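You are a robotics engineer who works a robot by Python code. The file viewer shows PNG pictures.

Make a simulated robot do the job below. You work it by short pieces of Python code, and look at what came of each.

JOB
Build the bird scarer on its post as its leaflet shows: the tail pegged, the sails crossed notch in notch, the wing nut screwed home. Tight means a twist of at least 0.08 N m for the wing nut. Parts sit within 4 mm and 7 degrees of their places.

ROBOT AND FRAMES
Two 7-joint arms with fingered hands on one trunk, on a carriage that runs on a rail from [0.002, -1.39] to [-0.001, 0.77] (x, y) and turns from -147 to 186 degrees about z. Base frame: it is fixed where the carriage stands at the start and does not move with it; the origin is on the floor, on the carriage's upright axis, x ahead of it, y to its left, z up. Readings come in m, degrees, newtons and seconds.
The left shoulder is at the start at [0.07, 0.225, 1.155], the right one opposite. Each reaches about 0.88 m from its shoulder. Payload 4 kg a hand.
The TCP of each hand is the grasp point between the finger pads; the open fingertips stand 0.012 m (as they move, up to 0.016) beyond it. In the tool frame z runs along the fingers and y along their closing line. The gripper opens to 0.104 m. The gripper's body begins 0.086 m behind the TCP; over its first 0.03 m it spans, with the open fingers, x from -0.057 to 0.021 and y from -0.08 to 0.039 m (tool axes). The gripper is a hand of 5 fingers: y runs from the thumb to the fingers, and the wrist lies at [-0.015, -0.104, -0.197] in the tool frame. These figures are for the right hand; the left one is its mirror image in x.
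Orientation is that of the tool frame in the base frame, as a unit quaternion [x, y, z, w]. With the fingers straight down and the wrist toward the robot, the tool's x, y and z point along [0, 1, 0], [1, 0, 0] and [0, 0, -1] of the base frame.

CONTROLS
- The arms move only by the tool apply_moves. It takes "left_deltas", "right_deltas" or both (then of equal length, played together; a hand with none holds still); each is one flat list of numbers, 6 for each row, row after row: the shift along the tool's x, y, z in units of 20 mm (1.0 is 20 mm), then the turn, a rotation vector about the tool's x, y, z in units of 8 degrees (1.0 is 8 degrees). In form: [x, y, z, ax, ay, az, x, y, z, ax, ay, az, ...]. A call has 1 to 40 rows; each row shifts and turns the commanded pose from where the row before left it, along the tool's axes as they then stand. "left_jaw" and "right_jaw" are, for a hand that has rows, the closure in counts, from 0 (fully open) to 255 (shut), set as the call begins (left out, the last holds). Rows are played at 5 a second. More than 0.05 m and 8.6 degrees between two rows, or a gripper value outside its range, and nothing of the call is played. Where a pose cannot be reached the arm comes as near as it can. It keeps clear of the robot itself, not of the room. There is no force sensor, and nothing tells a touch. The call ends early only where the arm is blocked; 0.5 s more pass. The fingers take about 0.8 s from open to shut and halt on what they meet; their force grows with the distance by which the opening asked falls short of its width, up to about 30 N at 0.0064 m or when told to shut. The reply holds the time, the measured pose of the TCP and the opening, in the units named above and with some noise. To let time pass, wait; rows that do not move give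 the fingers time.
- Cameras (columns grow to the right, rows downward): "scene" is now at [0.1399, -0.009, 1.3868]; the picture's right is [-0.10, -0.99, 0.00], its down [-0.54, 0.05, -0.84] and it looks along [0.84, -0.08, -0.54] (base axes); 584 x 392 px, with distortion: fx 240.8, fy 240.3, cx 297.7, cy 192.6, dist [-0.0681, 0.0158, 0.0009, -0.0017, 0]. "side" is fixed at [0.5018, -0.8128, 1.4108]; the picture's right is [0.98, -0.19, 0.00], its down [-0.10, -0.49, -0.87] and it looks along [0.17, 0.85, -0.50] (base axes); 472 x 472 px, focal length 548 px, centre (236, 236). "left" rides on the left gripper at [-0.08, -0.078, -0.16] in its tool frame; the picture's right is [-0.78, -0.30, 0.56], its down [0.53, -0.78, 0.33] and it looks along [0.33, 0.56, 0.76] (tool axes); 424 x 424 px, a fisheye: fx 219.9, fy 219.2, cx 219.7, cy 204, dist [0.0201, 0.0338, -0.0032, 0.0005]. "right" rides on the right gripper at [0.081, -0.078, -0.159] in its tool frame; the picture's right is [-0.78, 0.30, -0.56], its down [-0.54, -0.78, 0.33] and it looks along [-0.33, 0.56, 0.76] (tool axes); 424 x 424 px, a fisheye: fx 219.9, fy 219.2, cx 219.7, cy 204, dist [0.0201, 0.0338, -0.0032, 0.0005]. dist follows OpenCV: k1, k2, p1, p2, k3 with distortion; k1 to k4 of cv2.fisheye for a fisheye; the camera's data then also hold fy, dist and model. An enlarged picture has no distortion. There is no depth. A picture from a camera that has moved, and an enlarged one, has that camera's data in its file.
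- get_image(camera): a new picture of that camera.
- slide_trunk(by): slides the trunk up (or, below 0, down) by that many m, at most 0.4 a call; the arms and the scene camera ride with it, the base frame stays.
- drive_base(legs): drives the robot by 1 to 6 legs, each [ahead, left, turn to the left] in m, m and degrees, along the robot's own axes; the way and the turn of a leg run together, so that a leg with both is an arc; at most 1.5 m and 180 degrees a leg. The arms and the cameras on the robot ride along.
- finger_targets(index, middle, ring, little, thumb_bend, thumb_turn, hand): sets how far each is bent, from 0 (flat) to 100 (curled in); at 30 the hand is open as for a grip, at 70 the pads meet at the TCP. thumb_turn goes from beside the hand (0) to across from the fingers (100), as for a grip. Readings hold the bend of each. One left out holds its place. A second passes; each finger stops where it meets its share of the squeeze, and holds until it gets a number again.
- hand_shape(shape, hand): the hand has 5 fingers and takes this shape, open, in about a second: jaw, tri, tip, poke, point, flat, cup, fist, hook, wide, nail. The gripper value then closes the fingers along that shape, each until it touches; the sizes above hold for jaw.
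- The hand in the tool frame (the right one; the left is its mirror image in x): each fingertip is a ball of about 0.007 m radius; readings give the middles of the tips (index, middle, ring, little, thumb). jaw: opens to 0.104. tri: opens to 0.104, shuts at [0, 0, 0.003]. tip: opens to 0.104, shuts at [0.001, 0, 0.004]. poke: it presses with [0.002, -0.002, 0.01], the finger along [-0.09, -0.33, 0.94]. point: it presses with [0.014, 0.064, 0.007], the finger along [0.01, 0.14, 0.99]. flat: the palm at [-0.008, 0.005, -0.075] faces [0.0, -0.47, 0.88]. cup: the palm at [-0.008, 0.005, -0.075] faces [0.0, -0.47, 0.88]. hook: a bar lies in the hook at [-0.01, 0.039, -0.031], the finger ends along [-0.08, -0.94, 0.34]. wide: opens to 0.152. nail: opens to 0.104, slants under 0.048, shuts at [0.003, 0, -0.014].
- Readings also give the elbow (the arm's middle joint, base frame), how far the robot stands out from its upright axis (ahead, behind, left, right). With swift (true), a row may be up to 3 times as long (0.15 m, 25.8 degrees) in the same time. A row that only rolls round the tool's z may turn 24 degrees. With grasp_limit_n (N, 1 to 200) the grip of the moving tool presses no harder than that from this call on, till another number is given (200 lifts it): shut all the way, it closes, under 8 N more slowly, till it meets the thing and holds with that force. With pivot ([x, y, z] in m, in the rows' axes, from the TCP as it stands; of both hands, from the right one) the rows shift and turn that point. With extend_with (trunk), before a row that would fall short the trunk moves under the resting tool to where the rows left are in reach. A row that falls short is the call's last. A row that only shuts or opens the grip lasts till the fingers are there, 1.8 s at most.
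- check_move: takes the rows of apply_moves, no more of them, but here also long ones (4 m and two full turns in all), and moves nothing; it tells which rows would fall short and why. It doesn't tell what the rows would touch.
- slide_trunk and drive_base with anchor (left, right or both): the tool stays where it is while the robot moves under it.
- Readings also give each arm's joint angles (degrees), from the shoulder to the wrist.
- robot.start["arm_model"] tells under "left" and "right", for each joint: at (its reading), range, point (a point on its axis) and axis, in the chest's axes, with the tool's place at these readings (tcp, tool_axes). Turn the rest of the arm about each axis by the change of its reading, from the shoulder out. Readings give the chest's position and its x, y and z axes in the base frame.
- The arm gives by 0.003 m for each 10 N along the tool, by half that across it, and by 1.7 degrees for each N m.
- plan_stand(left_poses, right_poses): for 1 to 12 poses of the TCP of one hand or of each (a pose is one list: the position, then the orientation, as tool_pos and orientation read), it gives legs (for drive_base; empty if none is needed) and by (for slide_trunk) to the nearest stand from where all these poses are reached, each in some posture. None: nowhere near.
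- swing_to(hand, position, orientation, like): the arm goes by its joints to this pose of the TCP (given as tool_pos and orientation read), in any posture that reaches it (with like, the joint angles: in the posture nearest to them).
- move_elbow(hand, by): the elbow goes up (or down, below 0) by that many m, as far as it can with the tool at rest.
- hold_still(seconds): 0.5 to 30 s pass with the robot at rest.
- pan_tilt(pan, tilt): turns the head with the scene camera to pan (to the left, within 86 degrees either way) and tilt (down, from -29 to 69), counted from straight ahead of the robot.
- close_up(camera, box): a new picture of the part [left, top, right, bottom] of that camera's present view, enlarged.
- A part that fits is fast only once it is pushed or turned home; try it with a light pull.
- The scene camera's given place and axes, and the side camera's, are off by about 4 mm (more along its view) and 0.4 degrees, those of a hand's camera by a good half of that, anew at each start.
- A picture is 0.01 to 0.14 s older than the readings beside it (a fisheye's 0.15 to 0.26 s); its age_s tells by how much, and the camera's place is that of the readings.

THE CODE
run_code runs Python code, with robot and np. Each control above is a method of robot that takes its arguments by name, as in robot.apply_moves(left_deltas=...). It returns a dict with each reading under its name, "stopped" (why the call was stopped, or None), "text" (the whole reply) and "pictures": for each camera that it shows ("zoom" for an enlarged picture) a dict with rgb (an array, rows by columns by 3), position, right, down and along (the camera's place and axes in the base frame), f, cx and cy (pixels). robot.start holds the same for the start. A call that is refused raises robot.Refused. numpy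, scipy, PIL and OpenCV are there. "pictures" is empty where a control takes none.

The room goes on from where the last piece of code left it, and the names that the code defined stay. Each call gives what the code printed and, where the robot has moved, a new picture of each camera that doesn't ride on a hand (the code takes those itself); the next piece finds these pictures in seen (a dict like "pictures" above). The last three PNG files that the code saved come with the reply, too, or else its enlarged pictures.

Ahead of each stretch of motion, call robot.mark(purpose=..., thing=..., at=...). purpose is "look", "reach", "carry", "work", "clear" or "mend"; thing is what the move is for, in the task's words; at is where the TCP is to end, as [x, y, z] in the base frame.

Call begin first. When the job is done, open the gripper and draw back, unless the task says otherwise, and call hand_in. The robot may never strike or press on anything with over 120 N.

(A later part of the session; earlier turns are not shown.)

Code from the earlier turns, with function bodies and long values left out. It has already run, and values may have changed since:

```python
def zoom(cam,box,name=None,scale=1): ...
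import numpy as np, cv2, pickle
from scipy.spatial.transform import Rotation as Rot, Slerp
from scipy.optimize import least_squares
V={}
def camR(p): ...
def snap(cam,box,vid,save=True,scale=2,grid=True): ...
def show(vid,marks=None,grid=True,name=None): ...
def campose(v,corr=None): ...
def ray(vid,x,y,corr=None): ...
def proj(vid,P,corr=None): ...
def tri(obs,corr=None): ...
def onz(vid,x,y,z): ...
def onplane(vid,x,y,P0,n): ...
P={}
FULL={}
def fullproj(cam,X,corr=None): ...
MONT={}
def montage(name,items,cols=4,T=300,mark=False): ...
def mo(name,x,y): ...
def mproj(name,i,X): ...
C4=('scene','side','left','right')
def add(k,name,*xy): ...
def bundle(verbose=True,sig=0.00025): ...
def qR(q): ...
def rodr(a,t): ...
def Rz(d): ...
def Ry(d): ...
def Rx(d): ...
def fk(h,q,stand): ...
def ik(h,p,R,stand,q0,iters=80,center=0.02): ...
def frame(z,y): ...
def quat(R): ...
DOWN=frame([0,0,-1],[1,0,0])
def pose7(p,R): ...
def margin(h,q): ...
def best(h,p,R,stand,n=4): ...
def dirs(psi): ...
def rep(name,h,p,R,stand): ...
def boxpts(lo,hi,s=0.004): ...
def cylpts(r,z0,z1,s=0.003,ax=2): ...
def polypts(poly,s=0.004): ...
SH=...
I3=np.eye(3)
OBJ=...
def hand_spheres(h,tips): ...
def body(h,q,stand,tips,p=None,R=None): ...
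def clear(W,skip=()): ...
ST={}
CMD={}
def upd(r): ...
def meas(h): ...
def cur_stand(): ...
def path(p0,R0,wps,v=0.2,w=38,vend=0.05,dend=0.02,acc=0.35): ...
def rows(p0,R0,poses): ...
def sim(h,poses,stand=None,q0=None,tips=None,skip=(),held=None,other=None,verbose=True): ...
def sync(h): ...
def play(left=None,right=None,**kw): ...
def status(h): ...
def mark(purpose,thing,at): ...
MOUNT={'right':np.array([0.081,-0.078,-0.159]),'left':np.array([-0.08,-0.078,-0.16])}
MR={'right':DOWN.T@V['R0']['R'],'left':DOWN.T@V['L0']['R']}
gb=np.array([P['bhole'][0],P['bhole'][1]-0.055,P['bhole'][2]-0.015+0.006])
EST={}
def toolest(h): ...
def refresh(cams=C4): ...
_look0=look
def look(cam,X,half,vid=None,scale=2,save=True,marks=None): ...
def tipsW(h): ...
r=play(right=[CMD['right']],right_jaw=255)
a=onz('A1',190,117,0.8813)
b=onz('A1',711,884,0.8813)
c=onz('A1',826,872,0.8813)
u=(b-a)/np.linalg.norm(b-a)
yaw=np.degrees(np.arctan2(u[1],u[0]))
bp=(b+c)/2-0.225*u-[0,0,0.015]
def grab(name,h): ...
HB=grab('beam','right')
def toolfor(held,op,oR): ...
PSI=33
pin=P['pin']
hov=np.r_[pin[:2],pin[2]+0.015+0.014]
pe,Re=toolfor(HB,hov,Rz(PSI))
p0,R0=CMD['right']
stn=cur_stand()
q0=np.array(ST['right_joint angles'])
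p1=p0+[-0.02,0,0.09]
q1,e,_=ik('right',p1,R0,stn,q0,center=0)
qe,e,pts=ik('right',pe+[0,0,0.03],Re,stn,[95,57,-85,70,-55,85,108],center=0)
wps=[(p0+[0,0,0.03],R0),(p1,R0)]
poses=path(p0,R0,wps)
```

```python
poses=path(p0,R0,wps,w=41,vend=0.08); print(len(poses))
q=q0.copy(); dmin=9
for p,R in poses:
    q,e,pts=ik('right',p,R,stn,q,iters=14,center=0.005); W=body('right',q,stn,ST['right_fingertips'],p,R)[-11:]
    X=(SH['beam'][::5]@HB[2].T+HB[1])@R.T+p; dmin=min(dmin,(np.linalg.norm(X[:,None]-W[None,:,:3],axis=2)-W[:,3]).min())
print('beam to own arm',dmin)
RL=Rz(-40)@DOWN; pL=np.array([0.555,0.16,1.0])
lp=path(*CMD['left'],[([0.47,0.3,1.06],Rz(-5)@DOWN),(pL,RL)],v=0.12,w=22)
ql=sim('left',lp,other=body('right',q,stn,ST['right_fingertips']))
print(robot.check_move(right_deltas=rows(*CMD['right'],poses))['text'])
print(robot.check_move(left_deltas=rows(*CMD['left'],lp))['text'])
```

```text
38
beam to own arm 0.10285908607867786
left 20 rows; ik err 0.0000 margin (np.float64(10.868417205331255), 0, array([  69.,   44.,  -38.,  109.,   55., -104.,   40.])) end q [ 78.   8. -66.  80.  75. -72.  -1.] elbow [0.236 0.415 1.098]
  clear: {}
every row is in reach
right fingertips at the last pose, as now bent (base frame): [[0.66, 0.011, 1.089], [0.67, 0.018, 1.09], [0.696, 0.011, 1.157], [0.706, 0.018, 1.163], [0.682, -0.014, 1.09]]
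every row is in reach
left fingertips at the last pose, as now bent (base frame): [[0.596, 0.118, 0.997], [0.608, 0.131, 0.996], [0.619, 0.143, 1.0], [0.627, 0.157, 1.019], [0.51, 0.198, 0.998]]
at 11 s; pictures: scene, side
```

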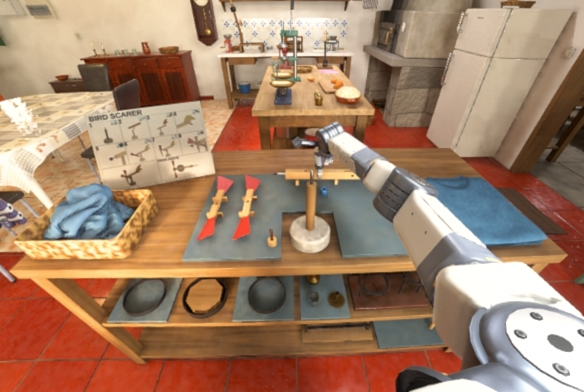

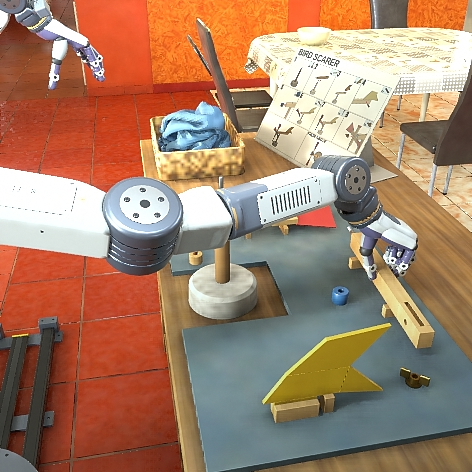

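```python
mark('carry','beam',pe)
r=play(right=path(p0,R0,[(p0+[0,0,0.035],R0)],vend=0.15))
print(ST['right_fingertips'])
refresh()
look('side',gb+[0,-0.02,0.035],0.12,'A1'); look('scene',gb+[0,-0.0,0.035],0.19,'A3'); look('right',gb+[0,0.05,0.035],0.12,'A2')
def beam_marks(p,R):
    c=[(-0.075,s,t) for s in(-0.012,0.012) for t in(-0.015,0.015)]+[(0.225,s,t) for s in(-0.012,0.012) for t in(-0.015,0.015)]+[(0,0,0.015),(-0.121,0,0),(0.18,-0.012,0),(0.18,0.012,0)]
    return np.array(c)@R.T+p
def heldpose(H,h): p,R=CMD[h]; return p+R@H[1],R@H[2]
for v in('A1','A3','A2'): show(v,marks=[tuple(proj(v,m)) for m in beam_marks(*heldpose(HB,'right'))])
```

```text
right t 12.0 pos [ 0.9048 -0.0854  0.9086] err mm [ 0.5 -0.9  1.3] deg [-0.24  0.08  0.32] w 0.0139 q [74.2, 37.8, -56.4, 37.7, -132.3, 60.3, -153.4]
[[0.0108, 0.0145, 0.0042], [-0.0097, 0.0148, 0.0027], [-0.0245, -0.0047, -0.0649], [-0.0371, -0.006, -0.0696], [-0.0005, -0.0183, 0.0033]]
at 12 s; pictures: scene, side, A1.png, A3.png, A2.png
```

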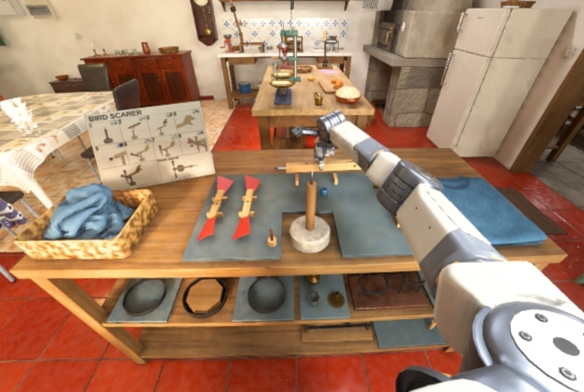

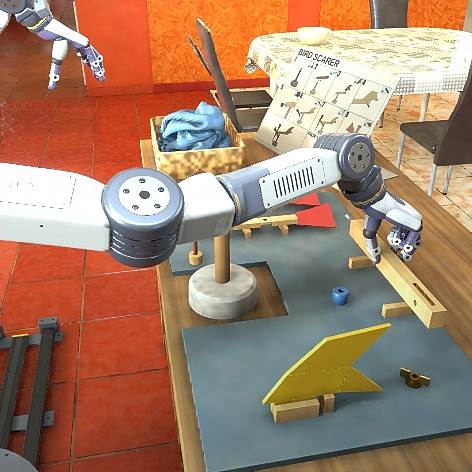

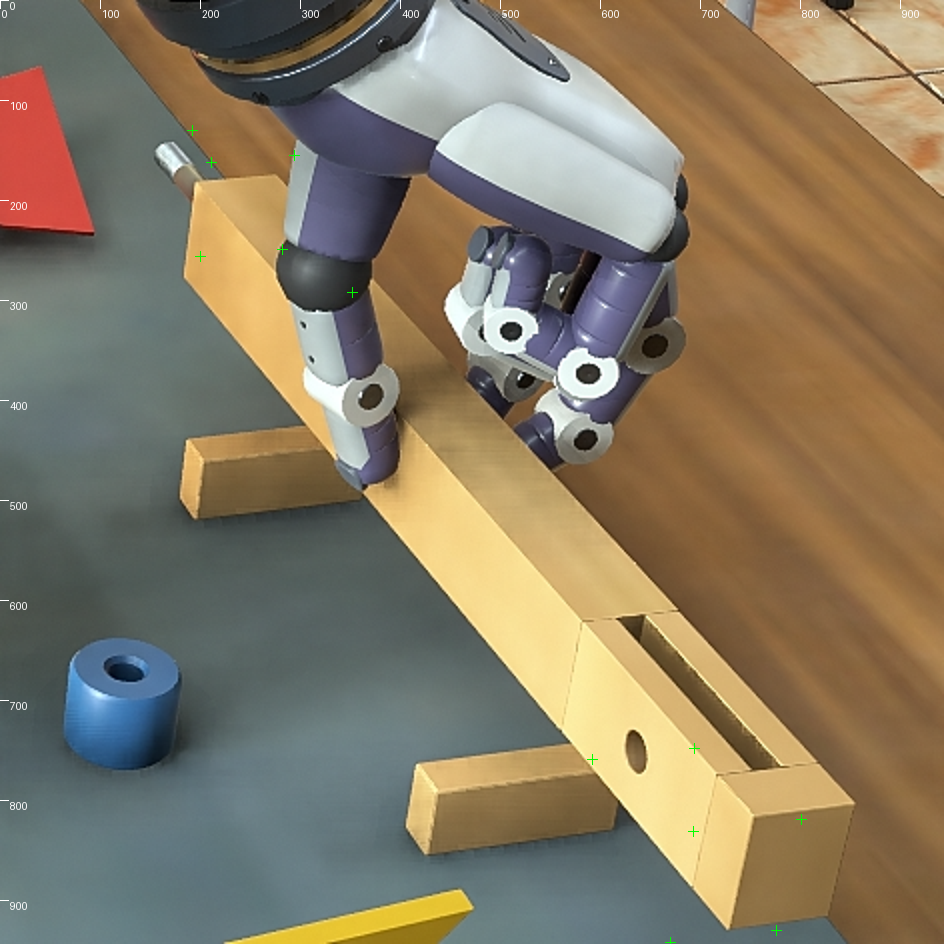

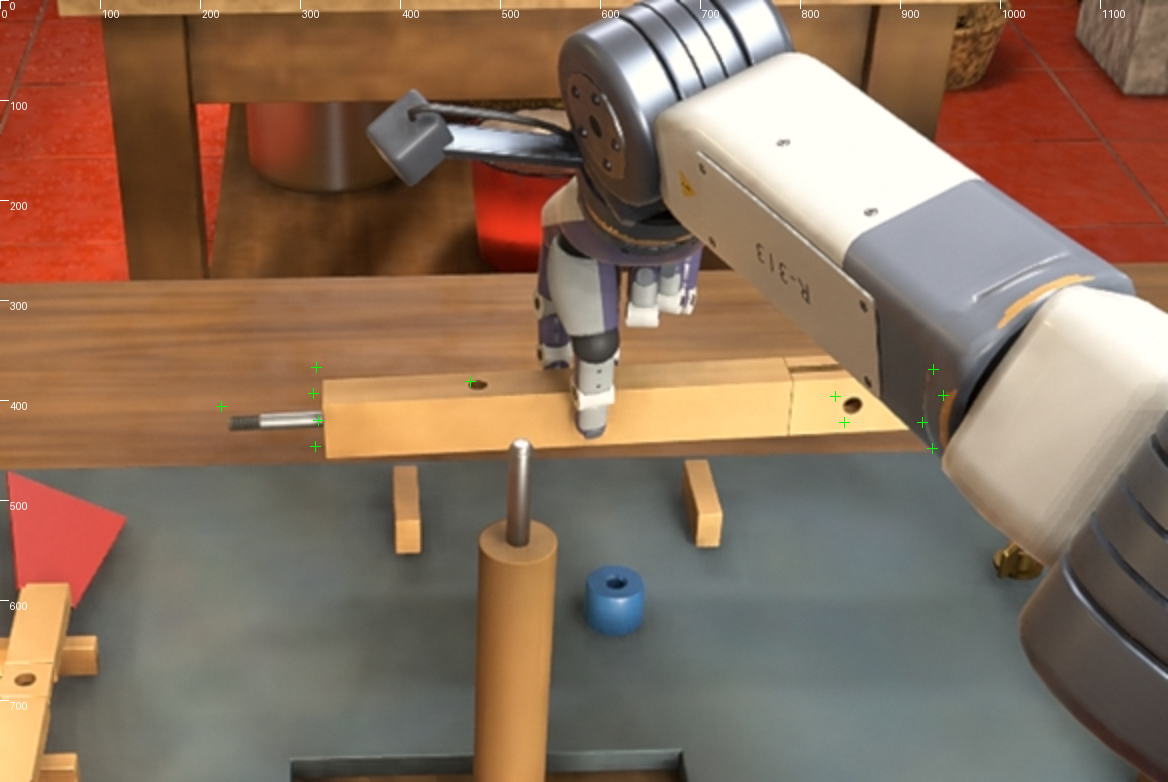

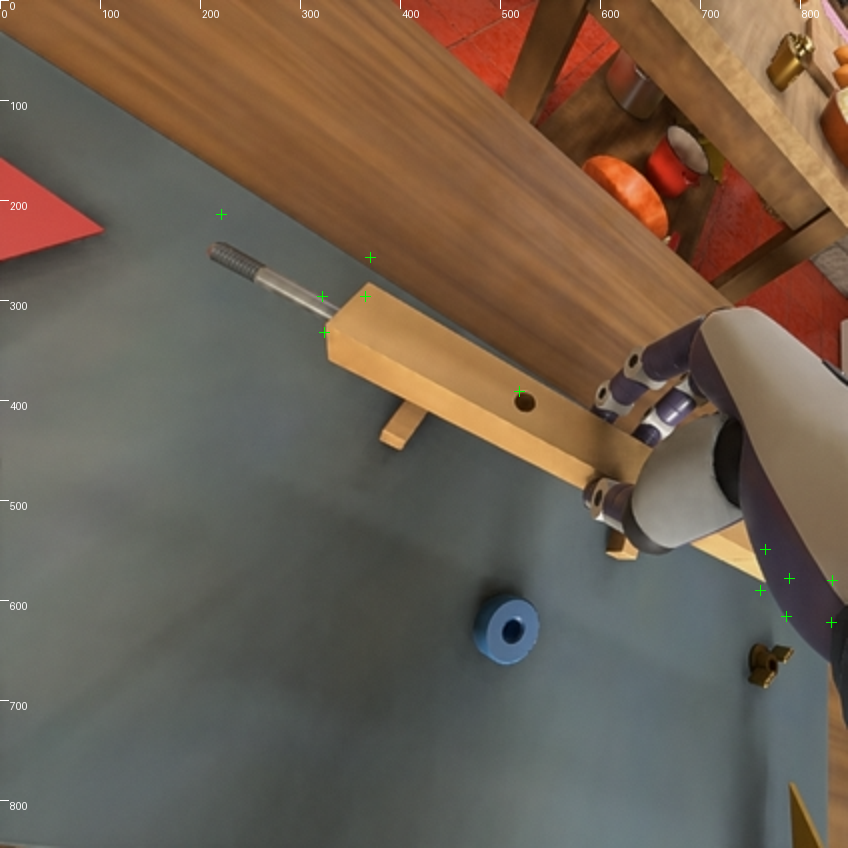

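```python
CS={'side':(0.0001,0.005),'scene':(0.0004,0.03),'left':(0.0008,0.08),'right':(0.0008,0.08)}
def solve(init,obs,prior=None,verbose=True,sig=0.00025):
    """init: {body:(p,R)}; obs: [(body or None, model point or ('line',a,b), (vid,x,y))]; prior: {body:(sig_p[3],sig_deg[3])} in body axes"""
    names=list(init); cams=sorted({V[o[2][0]]['cam'] for o in obs}); prior=prior or {}
    def unpack(x):
        B={n:(init[n][0]+init[n][1]@x[6*i:6*i+3],init[n][1]@Rot.from_rotvec(x[6*i+3:6*i+6]).as_matrix()) for i,n in enumerate(names)}
        k=6*len(names); D={c:x[k+6*i:k+6*i+6] for i,c in enumerate(cams)}; return B,D
    rays=[ray(*o[2]) for o in obs]
    def errs(x):
        B,D=unpack(x); out=[]
        for (b,m,o),(p,d) in zip(obs,rays):
            dd=D[V[o[0]]['cam']]; p=p+dd[:3]; d=d+np.cross(dd[3:],d)
            T=(lambda a:np.array(a,float)) if b is None else (lambda a:B[b][0]+B[b][1]@np.array(a,float))
            if isinstance(m,tuple) and isinstance(m[0],str):
                a=T(m[1]); u=T(m[2])-a; n=np.cross(u,d); n/=np.linalg.norm(n); out.append(np.array([(a-p)@n]))
            else: out.append(np.cross(T(m)-p,d))
        return out
    def res(x):
        r=[e/sig for e in errs(x)]; k=6*len(names)
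        for i,n in enumerate(names):
            sp,sa=prior.get(n,(0.03,20)); r+=[x[6*i:6*i+3]/np.array(sp),x[6*i+3:6*i+6]/np.radians(sa)]
        for i,c in enumerate(cams): r+=[x[k+6*i:k+6*i+3]/CS[c][0],x[k+6*i+3:k+6*i+6]/np.radians(CS[c][1])]
        return np.concatenate(r)
    s=least_squares(res,np.zeros(6*(len(names)+len(cams))),x_scale=0.001); B,D=unpack(s.x)
    cov=np.sqrt(np.diag(np.linalg.inv(s.jac.T@s.jac)))
    if verbose:
        print('res mm',np.round([np.linalg.norm(e)*1000 for e in errs(s.x)],2))
        for c in cams: print(' cam',c,(D[c][:3]*1000).round(1),np.degrees(D[c][3:]).round(2))
        for i,n in enumerate(names): print(' ',n,B[n][0],'ypr',Rot.from_matrix(B[n][1]).as_euler('ZYX',degrees=True).round(2),'d',(s.x[6*i:6*i+3]*1000).round(1),np.degrees(s.x[6*i+3:6*i+6]).round(1),'sd',(cov[6*i:6*i+3]*1000).round(2),np.degrees(cov[6*i+3:6*i+6]).round(2))
    solve.D=D
    return B
W2=0.0117
B=solve({'beam':heldpose(HB,'right')},[
 ('beam',(-0.075,-W2,0.015),('A1',196,182)),('beam',(-0.075,W2,0.015),('A1',277,175)),('beam',(-0.075,-W2,-0.015),('A1',184,277)),
 ('beam',(0.225,-W2,0.015),('A1',753,813)),('beam',(0.225,W2,0.015),('A1',854,802)),('beam',(0.225,-W2,-0.015),('A1',728,930)),('beam',(0.225,W2,-0.015),('A1',829,916)),('beam',(0.18,-W2,0),('A1',636.5,751)),
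 ('beam',(0,0,0.015),('A3',478,384)),('beam',(0.18,-W2,0),('A3',852,405)),('beam',(-0.075,-W2,-0.015),('A3',326,458)),
 ('beam',(0,0,0.015),('A2',525,402)),('beam',(-0.075,W2,0.015),('A2',369,283)),('beam',(-0.075,-W2,0.015),('A2',327,324)),('beam',(-0.075,-W2,-0.015),('A2',329,359)),
 (None,P['spacer'],('A2',513,630))])
OBJ['beam']=('beam',)+B['beam']; HB=grab('beam','right'); print(HB)
```

```text
res mm [0.15 0.38 0.21 0.22 0.32 0.06 0.25 0.14 0.2  0.3  0.17 0.52 0.31 0.21 0.3  0.26]
 cam right [-0.3  0.5  2.3] [ 0.03 -0.   -0.07]
 cam scene [-0.1 -0.4 -0.1] [-0.03  0.01 -0.02]
 cam side [-0. -0. -0.] [-0.  0.  0.]
  beam [ 0.901  -0.0357  0.9006] ypr [-89.37  -1.86  -1.33] d [ 5.  -2.7 -0.7] [-1.3 -1.9  3. ] sd [0.3  0.21 0.26] [0.29 0.05 0.04]
('beam', array([ 0.0488, -0.0033,  0.0067]), array([[-0.9994,  0.0102,  0.0327],
       [ 0.011 ,  0.9997,  0.0229],
       [-0.0324,  0.0233, -0.9992]]))
at 12 s; pictures: none, as the robot has not moved
```

```python
hov=np.r_[pin[:2],pin[2]+0.015+0.016]
pe,Re=toolfor(HB,hov,Rz(PSI)); p0,R0=CMD['right']; q0=np.array(ST['right_joint angles'])
p1=p0+[-0.02,0,0.055]
q1,e,_=ik('right',p1,R0,stn,q0,center=0); qe,e,pts=ik('right',pe+[0,0,0.03],Re,stn,[95,57,-85,70,-55,85,108],center=0)
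wps=[(p1,R0)]+[fk('right',q1+(qe-q1)*t,stn)[:2] for t in np.linspace(0,1,9)[1:]]+[(pe,Re)]
poses=path(p0,R0,wps,w=41,vend=0.07); q=sim('right',poses,held=HB)
t=robot.check_move(right_deltas=rows(*CMD['right'],poses))['text']; print(t)
assert t.startswith('every')
lp=path(*CMD['left'],[([0.47,0.3,1.06],Rz(-5)@DOWN),(pL,RL)],v=0.08,w=15); print(len(lp))
r=play(right=poses,left=lp)
print(ST['right_fingertips'])
refresh()
bp,bR=heldpose(HB,'right')
for c,v,hf in(('scene','A1',0.16),('left','A2',0.15),('right','A3',0.13)): look(c,bp+bR@[0.03 if c!='right' else -0.02,0,-0.01],hf,v,marks=list(beam_marks(bp,bR))+[pin])
```

```text
right 38 rows; ik err 0.0000 margin (np.float64(9.35267240432455), 34, array([ 98.,  45., -72.,  55., -60., 106., 106.])) end q [ 96.  47. -76.  58. -57. 102. 108.] elbow [ 0.494 -0.256  1.19 ]
  clear: {'post': (43, 37, 23), 'held-post': (16, 37, 184)}
every row is in reach
right fingertips at the last pose, as now bent (base frame): [[0.652, 0.005, 1.091], [0.669, 0.017, 1.091], [0.695, 0.008, 1.158], [0.705, 0.014, 1.163], [0.679, -0.016, 1.091]]
27
left t 20.1 pos [0.5547 0.1604 0.9992] err mm [-0.3  0.4 -0.8] deg [0.   0.   0.05] w 0.1034 q [71.3, 4.2, -55.5, 80.4, 65.8, -80.2, -3.8]
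right t 20.1 pos [0.6675 0.     1.093 ] err mm [-0.5  0.7 -0.8] deg [-0.02 -0.11  0.02] w 0.0154 q [88.2, 44.3, -58.2, 58.0, -67.9, 107.7, 110.7]
[[0.002, 0.0112, 0.004], [-0.008, 0.0139, 0.0036], [-0.0245, -0.0047, -0.0649], [-0.0371, -0.006, -0.0696], [-0.0056, -0.0193, 0.002]]
at 20 s; pictures: scene, side, A1.png, A2.png, A3.png
```

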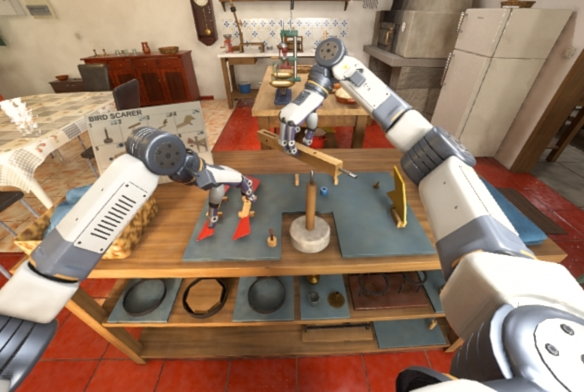

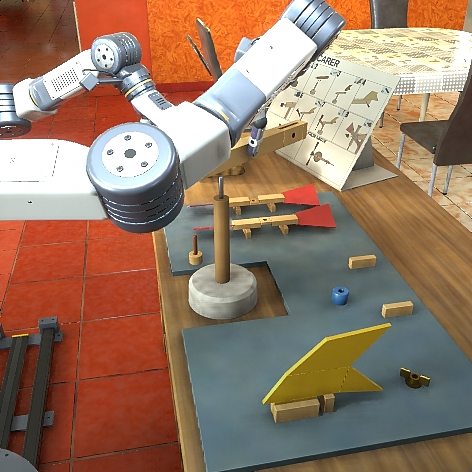

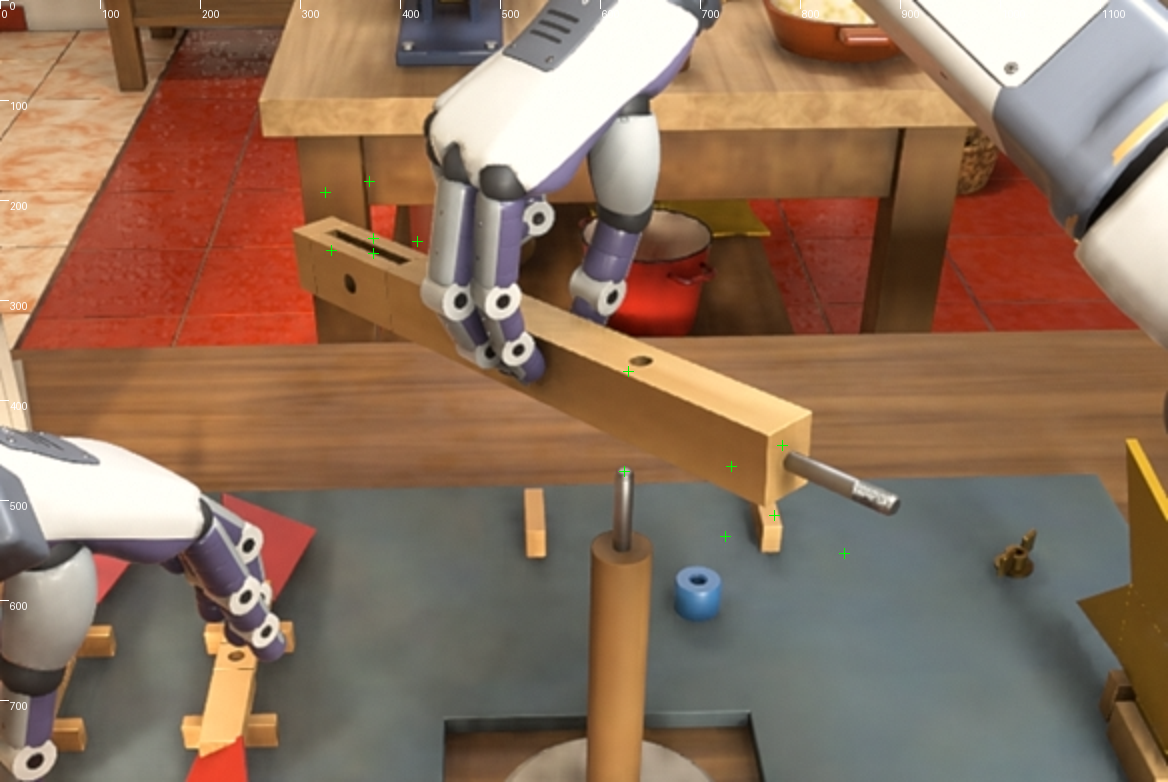

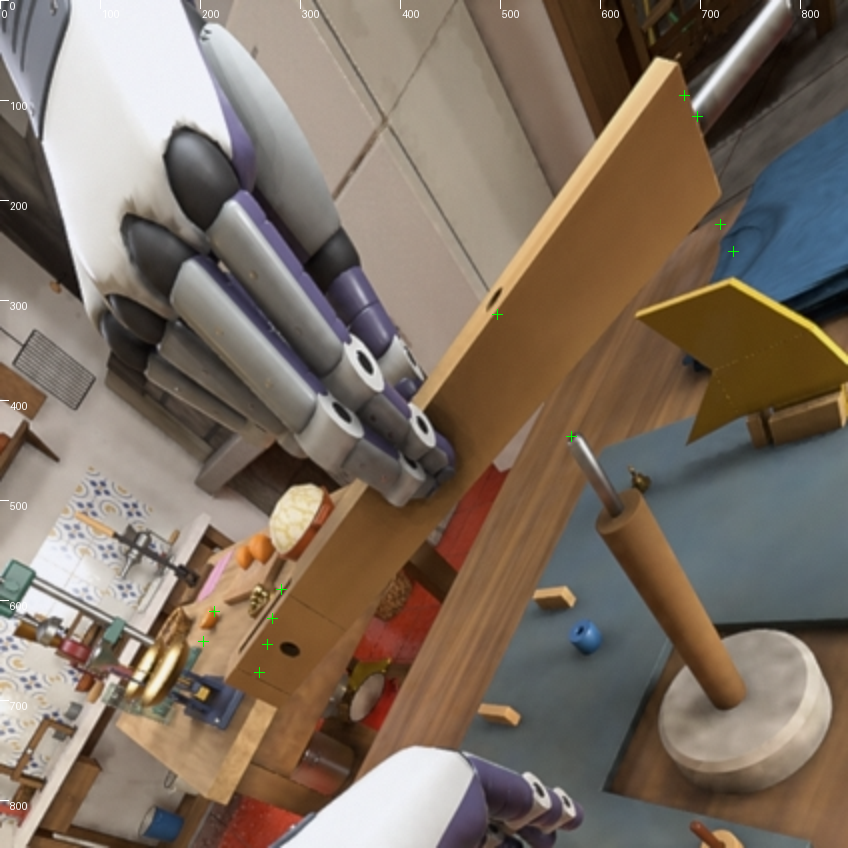

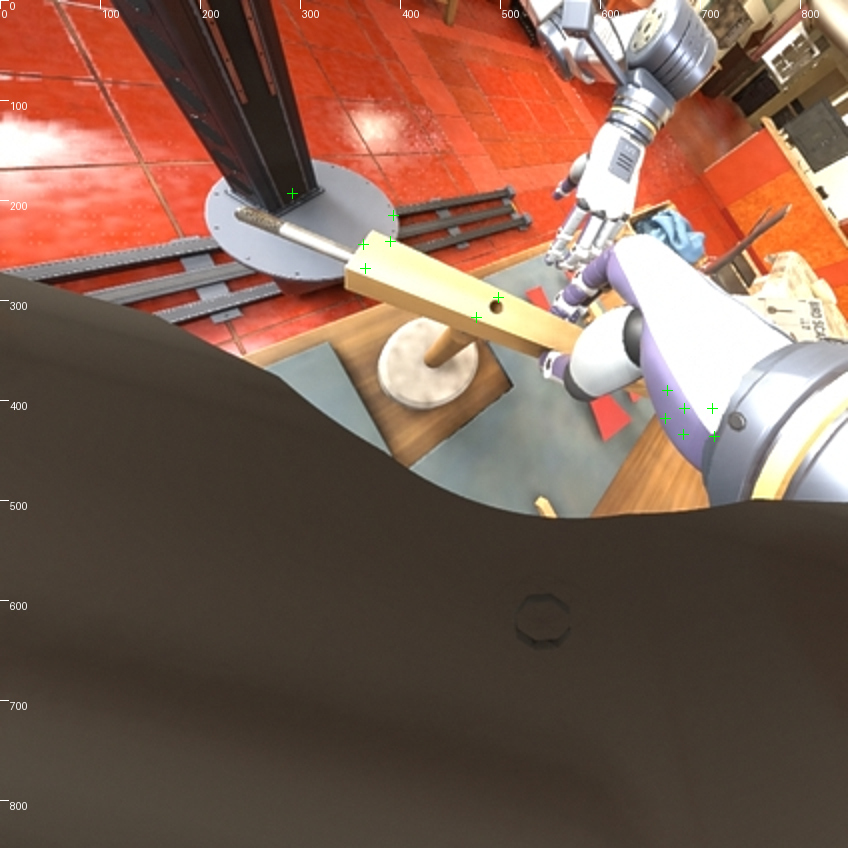

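```python
B=solve({'beam':heldpose(HB,'right')},[
 ('beam',(0,0,0.015),('A1',641,360.5)),('beam',(0.18,W2,0),('A1',350,284)),('beam',(-0.075,W2,0.015),('A1',768,435)),('beam',(-0.075,-W2,0.015),('A1',812,411)),('beam',(0.225,W2,0.015),('A1',294,230)),('beam',(0.225,-W2,0.015),('A1',332,216)),
 ('beam',(0,0,0.015),('A2',494,298)),('beam',(0.18,W2,0),('A2',289.5,649)),('beam',(-0.075,W2,-0.015),('A2',721,191)),('beam',(-0.075,W2,0.015),('A2',676,62)),
 ('beam',(0,0,0.015),('A3',496,306.5)),(None,pin,('A1',626,469)),(None,pin,('A2',574,435))])
bp,bR=B['beam']
def bm(name,bp,bR,pts,cams,half=0.015,cols=4,T=300):
    items=[(k,c,(bp+bR@np.array(m)) if b else np.array(m),half) for c in cams for k,b,m in pts]
    montage(name,items,cols=cols,T=T,mark=True); return items
pts=[('hole',1,(0,0,0.015)),('peghole',1,(0.18,W2,0)),('front',1,(-0.075,W2,-0.015)),('pin',0,pin)]
bm('m1',bp,bR,pts,('scene','left','side'))
```

```text
res mm [0.25 0.44 0.55 0.14 0.68 0.35 0.84 0.41 0.93 0.67 0.04 0.71 0.67]
 cam left [ 0.7  0.7 -0.6] [ 0.11 -0.13 -0.08]
 cam right [-0.   0.4  0.2] [ 0.01  0.   -0.  ]
 cam scene [-0.1  0.3 -0. ] [-0.    0.03  0.03]
  beam [ 0.6319 -0.035   1.0908] ypr [40.22  3.96 -0.03] d [ 0.2 -6.5  2.1] [-0.3  4.   7.2] sd [0.27 0.37 0.26] [0.53 0.07 0.08]
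at 20 s; pictures: m1.png
```

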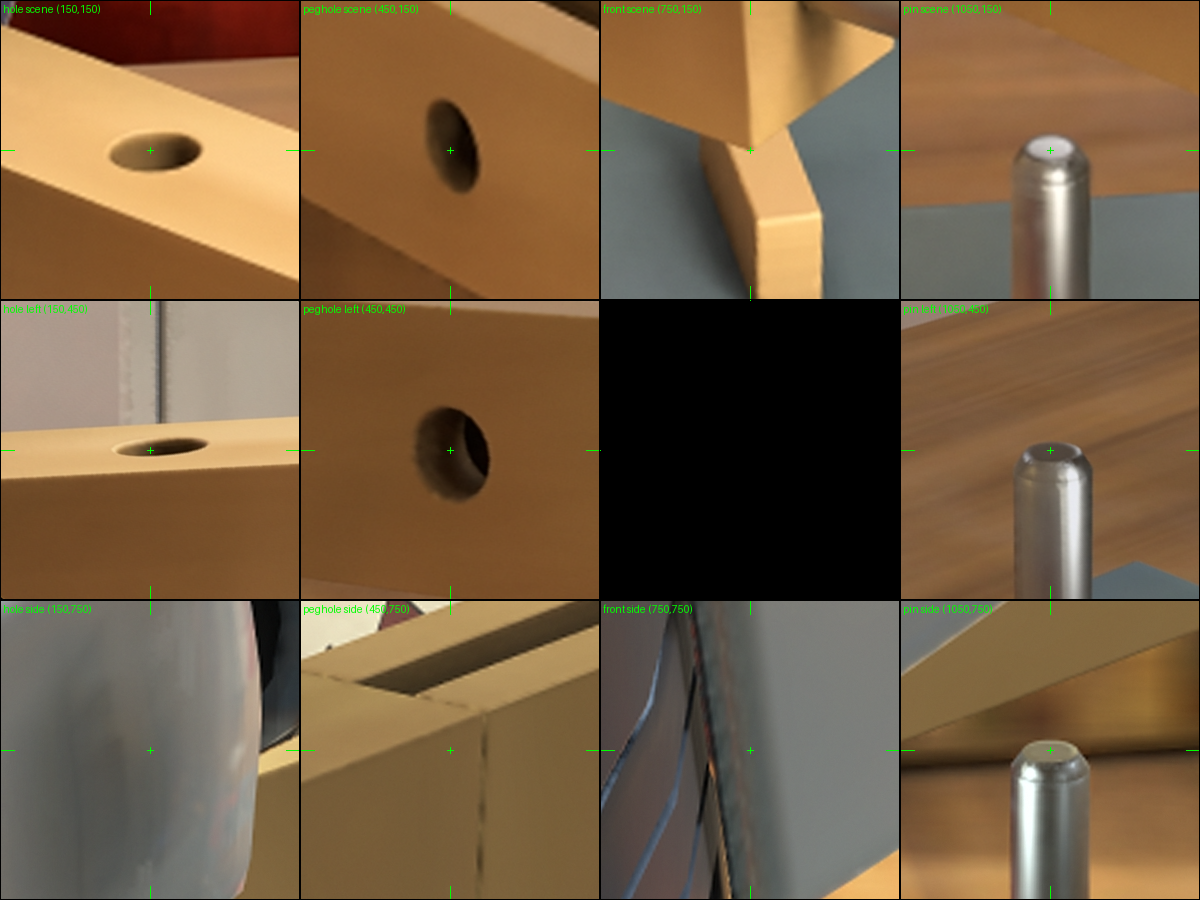

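```python
O=[('beam',(0,0,0.015),mo('m1',155.5,151.5)),('beam',(0.18,W2,0),mo('m1',453,146)),('beam',(-0.075,W2,-0.015),mo('m1',752,149)),(None,pin,mo('m1',1050,147.5)),
   ('beam',(0,0,0.015),mo('m1',161,447)),('beam',(0.18,W2,0),mo('m1',452,454)),(None,pin,mo('m1',1053,452.5)),(None,pin,mo('m1',1050,751))]
def bm2(name,B,lst,half=0.012,cols=4,T=300):
    items=[(f'{i}',c,(B[b][0]+B[b][1]@np.array(m)) if b else np.array(m),half) for i,(c,b,m) in enumerate(lst)]
    montage(name,items,cols=cols,T=T,mark=True); MONT[name+'_l']=lst
def rd(name,*xy):
    tiles,cols,T,_=MONT[name]; o=[]
    for x,y in xy:
        c,b,m=MONT[name+'_l'][int(y//T)*cols+int(x//T)]; o.append((b,m,mo(name,x,y)))
    return o
bm2('m2',B,[('scene','beam',(-0.075,W2,0.015)),('scene','beam',(-0.075,-W2,0.015)),('scene','beam',(-0.075,-W2,-0.015)),('scene','beam',(0.225,W2,0.015)),
 ('side','beam',(0.18,-W2,0)),('side','beam',(0.225,-W2,0.015)),('side','beam',(0.225,-W2,-0.015)),('side','beam',(0.225,W2,0.015)),
 ('right','beam',(0,0,0.015)),('right','beam',(-0.075,-W2,0.015)),('right','beam',(-0.075,W2,0.015)),('right','beam',(-0.075,-W2,-0.015))])
```

```text
at 20 s; pictures: m2.png
```

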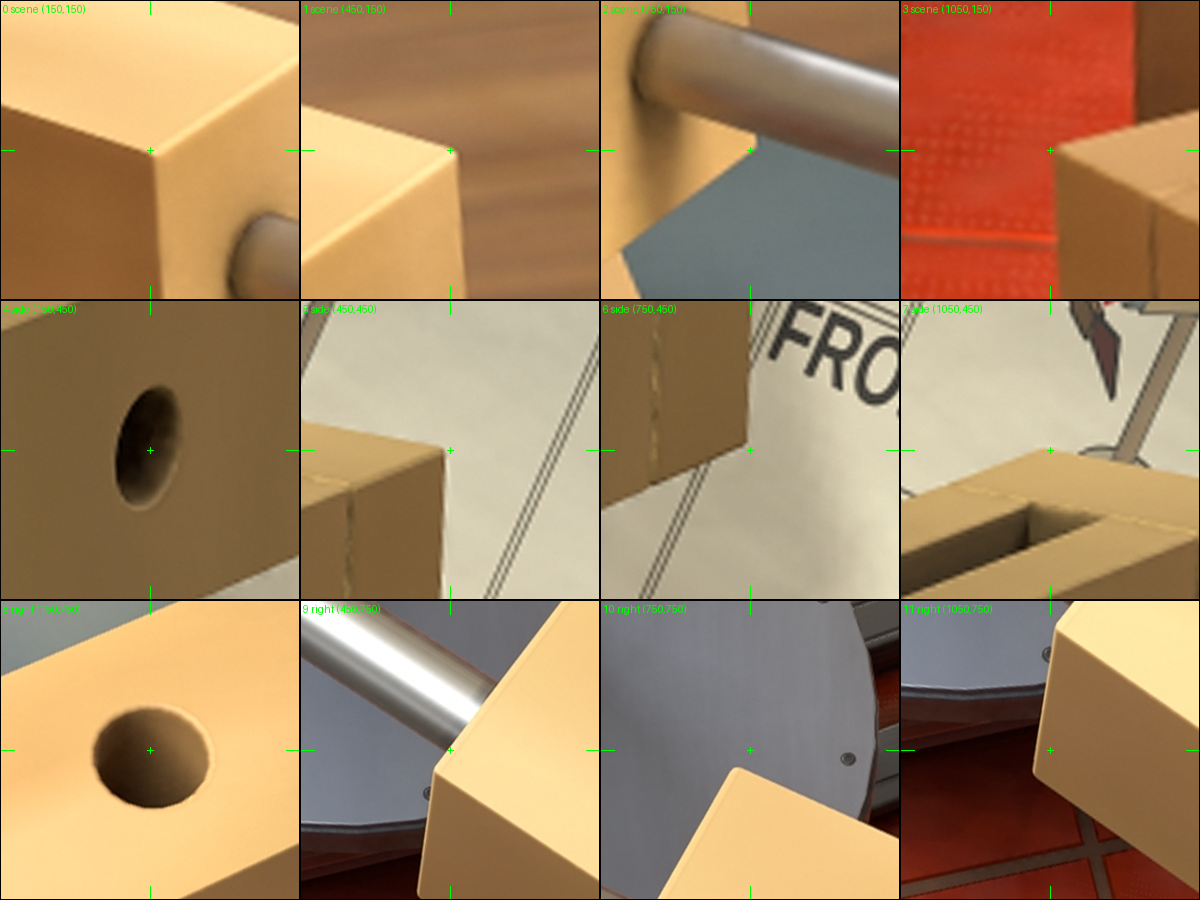

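```python
O+=rd('m2',(155,155),(458,151),(757,150),(1052,146),(149,448),(446,449),(747,442),(1040,449),(153,757),(434,770),(736,765),(1032,773))
B=solve(B,O)
bp,bR=B['beam']; print('bottom hole - pin',(bp+bR@[0,0,-0.015]-pin)*1000)
OBJ['beam']=('beam',bp,bR); HB=grab('beam','right'); print(HB)
```

```text
res mm [0.15 0.19 0.48 0.15 0.45 0.27 0.2  0.06 0.25 0.13 0.11 0.14 0.17 0.32 0.31 0.31 0.64 0.41 0.16 0.41]
 cam left [ 0.7 -0.2 -0.2] [ 0.05 -0.05 -0.01]
 cam right [-0.9  0.7 -0.4] [-0.    0.05 -0.09]
 cam scene [-0.2 -0.2  0.1] [-0.01  0.01  0.01]
 cam side [0. 0. 0.] [ 0. -0. -0.]
  beam [ 0.6319 -0.0356  1.0906] ypr [40.37  3.81 -0.48] d [-0.4 -0.4 -0.2] [-0.5 -0.2  0.1] sd [0.22 0.25 0.21] [0.29 0.05 0.07]
bottom hole - pin [ 2.9282 -6.7192 17.9557]
('beam', array([ 0.049 , -0.0102,  0.0046]), array([[-0.9898,  0.1386, -0.032 ],
       [ 0.1372,  0.9897,  0.0404],
       [ 0.0373,  0.0356, -0.9987]]))
at 20 s; pictures: none, as the robot has not moved
```

```python
PSI=34
pe,Re=toolfor(HB,np.r_[pin[:2],pin[2]+0.015+0.003],Rz(PSI))
p0,R0=CMD['right']
r=play(right=path(p0,R0,[(pe+[0,0,0.006],Re),(pe,Re)],v=0.05,w=12,vend=0.02))
print(ST['right_fingertips'])
refresh()
B={'beam':heldpose(HB,'right')}
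LB=[('scene','beam',(0,0,0.015)),('scene','beam',(-0.075,W2,0.015)),('scene','beam',(-0.075,W2,-0.015)),('scene','beam',(0.18,W2,0)),
 ('left','beam',(0,0,0.015)),('left','beam',(0.18,W2,0)),('left',None,pin-[0,0,0.038]),('scene',None,pin-[0,0,0.038]),
 ('side','beam',(0.18,-W2,0)),('side',None,pin),('right','beam',(0,0,0.015)),('right','beam',(-0.075,-W2,-0.015))]
bm2('m1',B,LB,half=0.016)
```

```text
right t 22.1 pos [ 0.6683 -0.001   1.0838] err mm [ 0.5 -1.8  1.5] deg [0.16 0.16 0.06] w 0.0153 q [84.6, 49.2, -56.6, 66.2, -68.1, 99.4, 115.4]
[[0.0019, 0.0131, 0.0031], [-0.008, 0.0139, 0.0036], [-0.0245, -0.0047, -0.0649], [-0.0371, -0.006, -0.0696], [-0.0042, -0.0185, 0.0032]]
at 22 s; pictures: scene, side, m1.png
```

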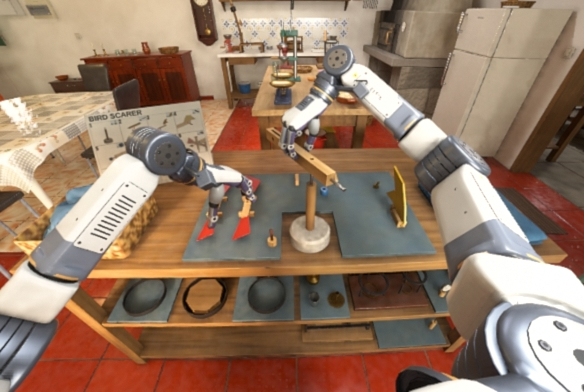

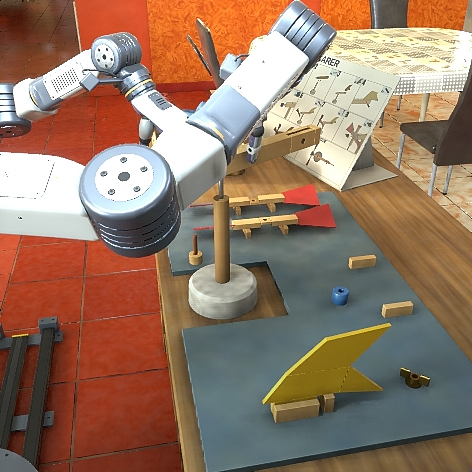

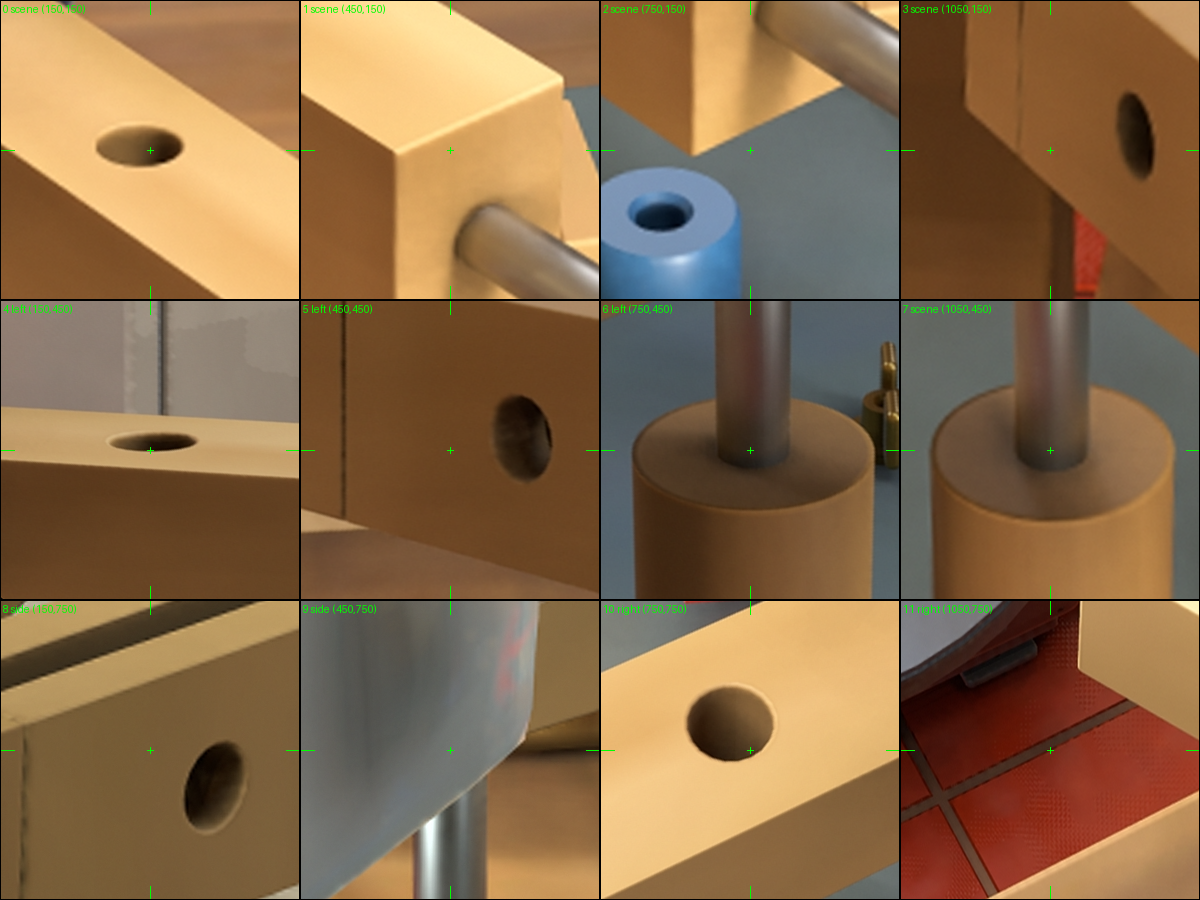

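```python
O=rd('m1',(140,145),(398,154),(694,156),(1136,136),(152.5,442),(522,438),(753,454),(1052,452),(215,788),(731.5,722),(1079,670))
O+=[('beam',(-0.075,-W2,0.015),mo('m1',563,77))]
B=solve(B,O)
bp,bR=B['beam']; print('bottom hole - pin',(bp+bR@[0,0,-0.015]-pin)*1000)
OBJ['beam']=('beam',bp,bR); HB=grab('beam','right'); print(HB, FULL['right']['tool'],CMD['right'][0])
```

```text
res mm [0.14 0.26 0.27 0.11 0.07 0.21 0.2  0.17 0.28 0.26 0.21 0.14]
 cam left [0.2 0.1 0.2] [-0.04  0.03  0.04]
 cam right [ 0.3 -0.7 -0. ] [-0.02  0.01 -0.03]
 cam scene [0.  0.1 0. ] [ 0. -0.  0.]
 cam side [0. 0. 0.] [ 0. -0. -0.]
  beam [ 0.6265 -0.028   1.0773] ypr [29.94  0.79  1.33] d [-0.6  2.4  1.7] [ 1.4  0.7 -4.1] sd [0.24 0.25 0.23] [0.45 0.07 0.08]
bottom hole - pin [-2.1663  1.8543  4.6822]
('beam', array([ 0.0499, -0.0079,  0.003 ]), array([[-0.9966,  0.0671, -0.0473],
       [ 0.0664,  0.9976,  0.0182],
       [ 0.0484,  0.015 , -0.9987]])) [ 0.6683 -0.0013  1.0836] [0.6678 0.0008 1.0823]
at 22 s; pictures: none, as the robot has not moved
```

```python
PSI=30.5
pa,Ra=toolfor(HB,np.r_[pin[:2],pin[2]+0.015+0.002],Rz(PSI)); pe=pa-[0,0,0.006]
p0,R0=CMD['right']
r=play(right=path(p0,R0,[(pa,Ra),(pe,Ra)],v=0.012,w=5,vend=0.01))
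print(ST['right_fingertips'])
refresh()
B={'beam':heldpose(HB,'right')}
LB[9]=('right','beam',(-0.075,W2,0.015))
bm2('m1',B,LB,half=0.016)
```

```text
right t 23.5 pos [ 0.67   -0.0004  1.0763] err mm [ 0.8 -0.   2.1] deg [ 0.22 -0.08  0.04] w 0.0158 q [84.0, 49.7, -56.9, 67.4, -69.1, 98.5, 114.3]
[[0.0019, 0.0131, 0.0031], [-0.009, 0.0135, 0.0029], [-0.0245, -0.0047, -0.0649], [-0.0371, -0.006, -0.0696], [-0.0017, -0.0188, 0.0027]]
at 24 s; pictures: scene, side, m1.png
```

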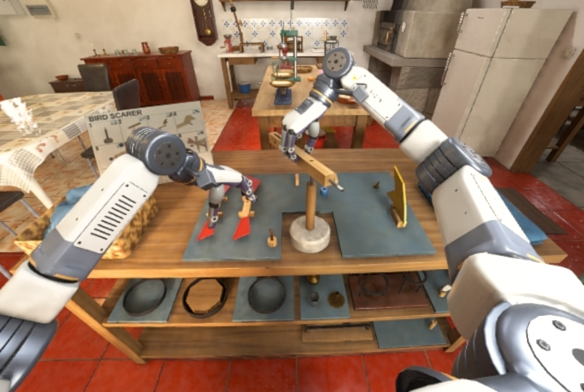

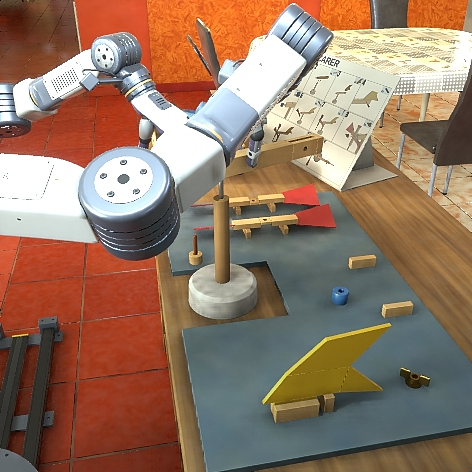

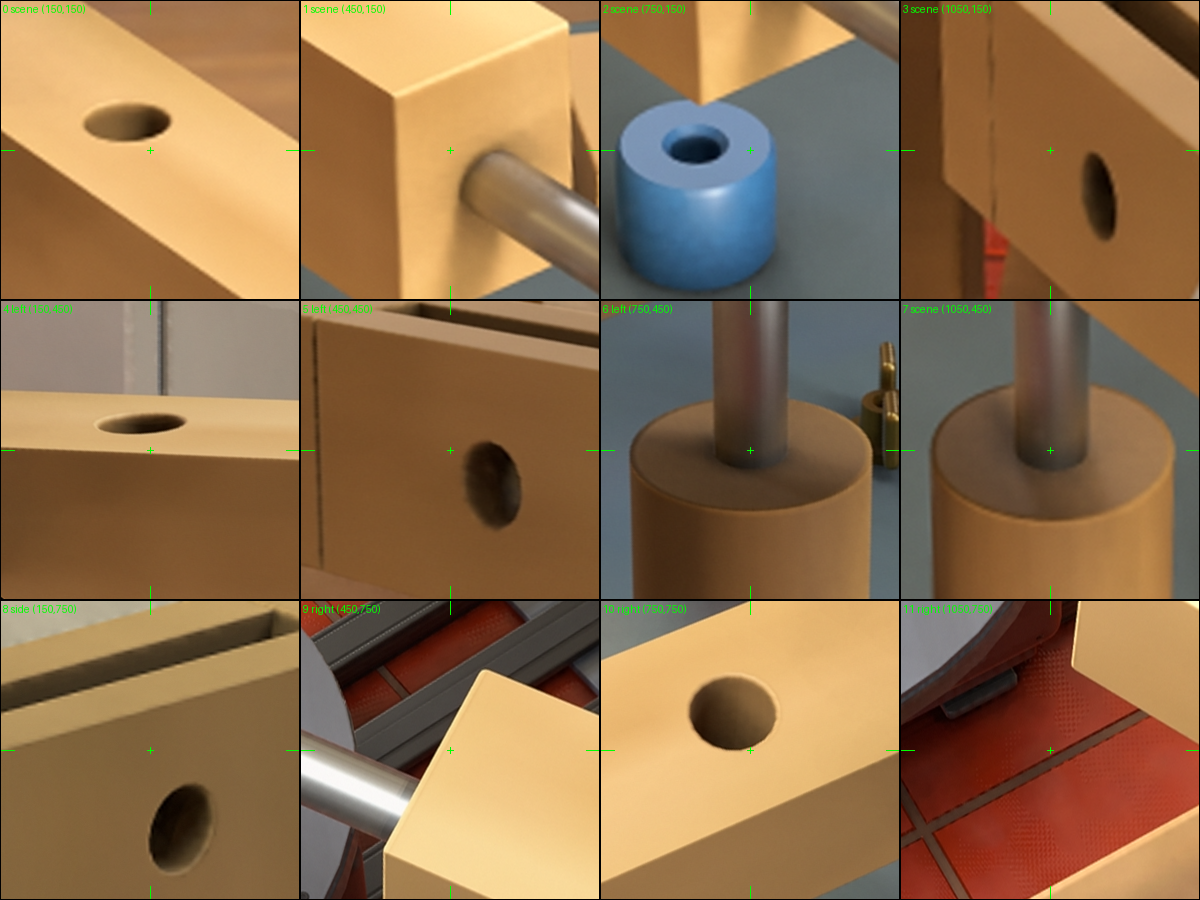

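```python
O=rd('m1',(127.5,122),(396,96),(701,106),(1100,197),(141,424),(492,486),(751,454),(1052,452),(181,829),(483,668),(734,713),(1072,665))
O+=[('beam',(-0.075,-W2,0.015),mo('m1',568,25)),('beam',(-0.075,-W2,0.015),mo('m1',384,847)),('beam',(-0.075,-W2,-0.015),mo('m1',857,38))]
B=solve(B,O)
bp,bR=B['beam']; print('bottom hole - pin',(bp+bR@[0,0,-0.015]-pin)*1000)
OBJ['beam']=('beam',bp,bR); HB=grab('beam','right'); print(HB, FULL['right']['tool'],CMD['right'][0])
```

```text
res mm [0.16 0.19 0.66 0.47 0.4  0.59 0.26 0.23 0.24 0.19 0.59 0.68 0.41 0.29 1.34]
 cam left [0.4 0.  0.2] [-0.11  0.15  0.07]
 cam right [0.6 0.  1.2] [ 0.02  0.04 -0.07]
 cam scene [-0.4 -0.   0.1] [ 0.01 -0.02  0.  ]
 cam side [0. 0. 0.] [ 0. -0. -0.]
  beam [ 0.6266 -0.0269  1.0727] ypr [27.66  3.4   2.27] d [-0.   3.2  4.1] [ 2.4  3.3 -2.9] sd [0.24 0.24 0.23] [0.34 0.06 0.07]
bottom hole - pin [-2.7153  2.8782  0.1326]
('beam', array([ 0.0499, -0.0046, -0.001 ]), array([[-0.9942,  0.0134, -0.107 ],
       [ 0.0157,  0.9997, -0.0205],
       [ 0.1066, -0.022 , -0.9941]])) [ 0.6698 -0.0014  1.0757] [ 0.6692 -0.0004  1.0742]
at 24 s; pictures: none, as the robot has not moved
```

```python
PSI=30
pa,Ra=toolfor(HB,np.r_[pin[:2],pin[2]+0.015+0.002],Rz(PSI))
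p0,R0=CMD['right']; print((pa-p0)*1000)
mark('mend','beam',pa)
r=play(right=path(p0,R0,[(pa,Ra)],v=0.012,w=5,vend=0.01))
print(ST['right_fingertips'])
refresh()
B={'beam':heldpose(HB,'right')}
bm2('m1',B,LB,half=0.016)
```

```text
[ 0.3001 -0.9849  4.7133]
right t 25.2 pos [ 0.6703 -0.0042  1.0813] err mm [ 0.8 -2.8  2.4] deg [-0.08  0.03  0.18] w 0.0158 q [84.4, 50.5, -56.9, 70.0, -70.7, 98.3, 112.1]
[[0.0019, 0.0131, 0.0031], [-0.009, 0.0135, 0.0029], [-0.0245, -0.0047, -0.0649], [-0.0371, -0.006, -0.0696], [-0.0017, -0.0188, 0.0027]]
at 25 s; pictures: scene, side, m1.png
```

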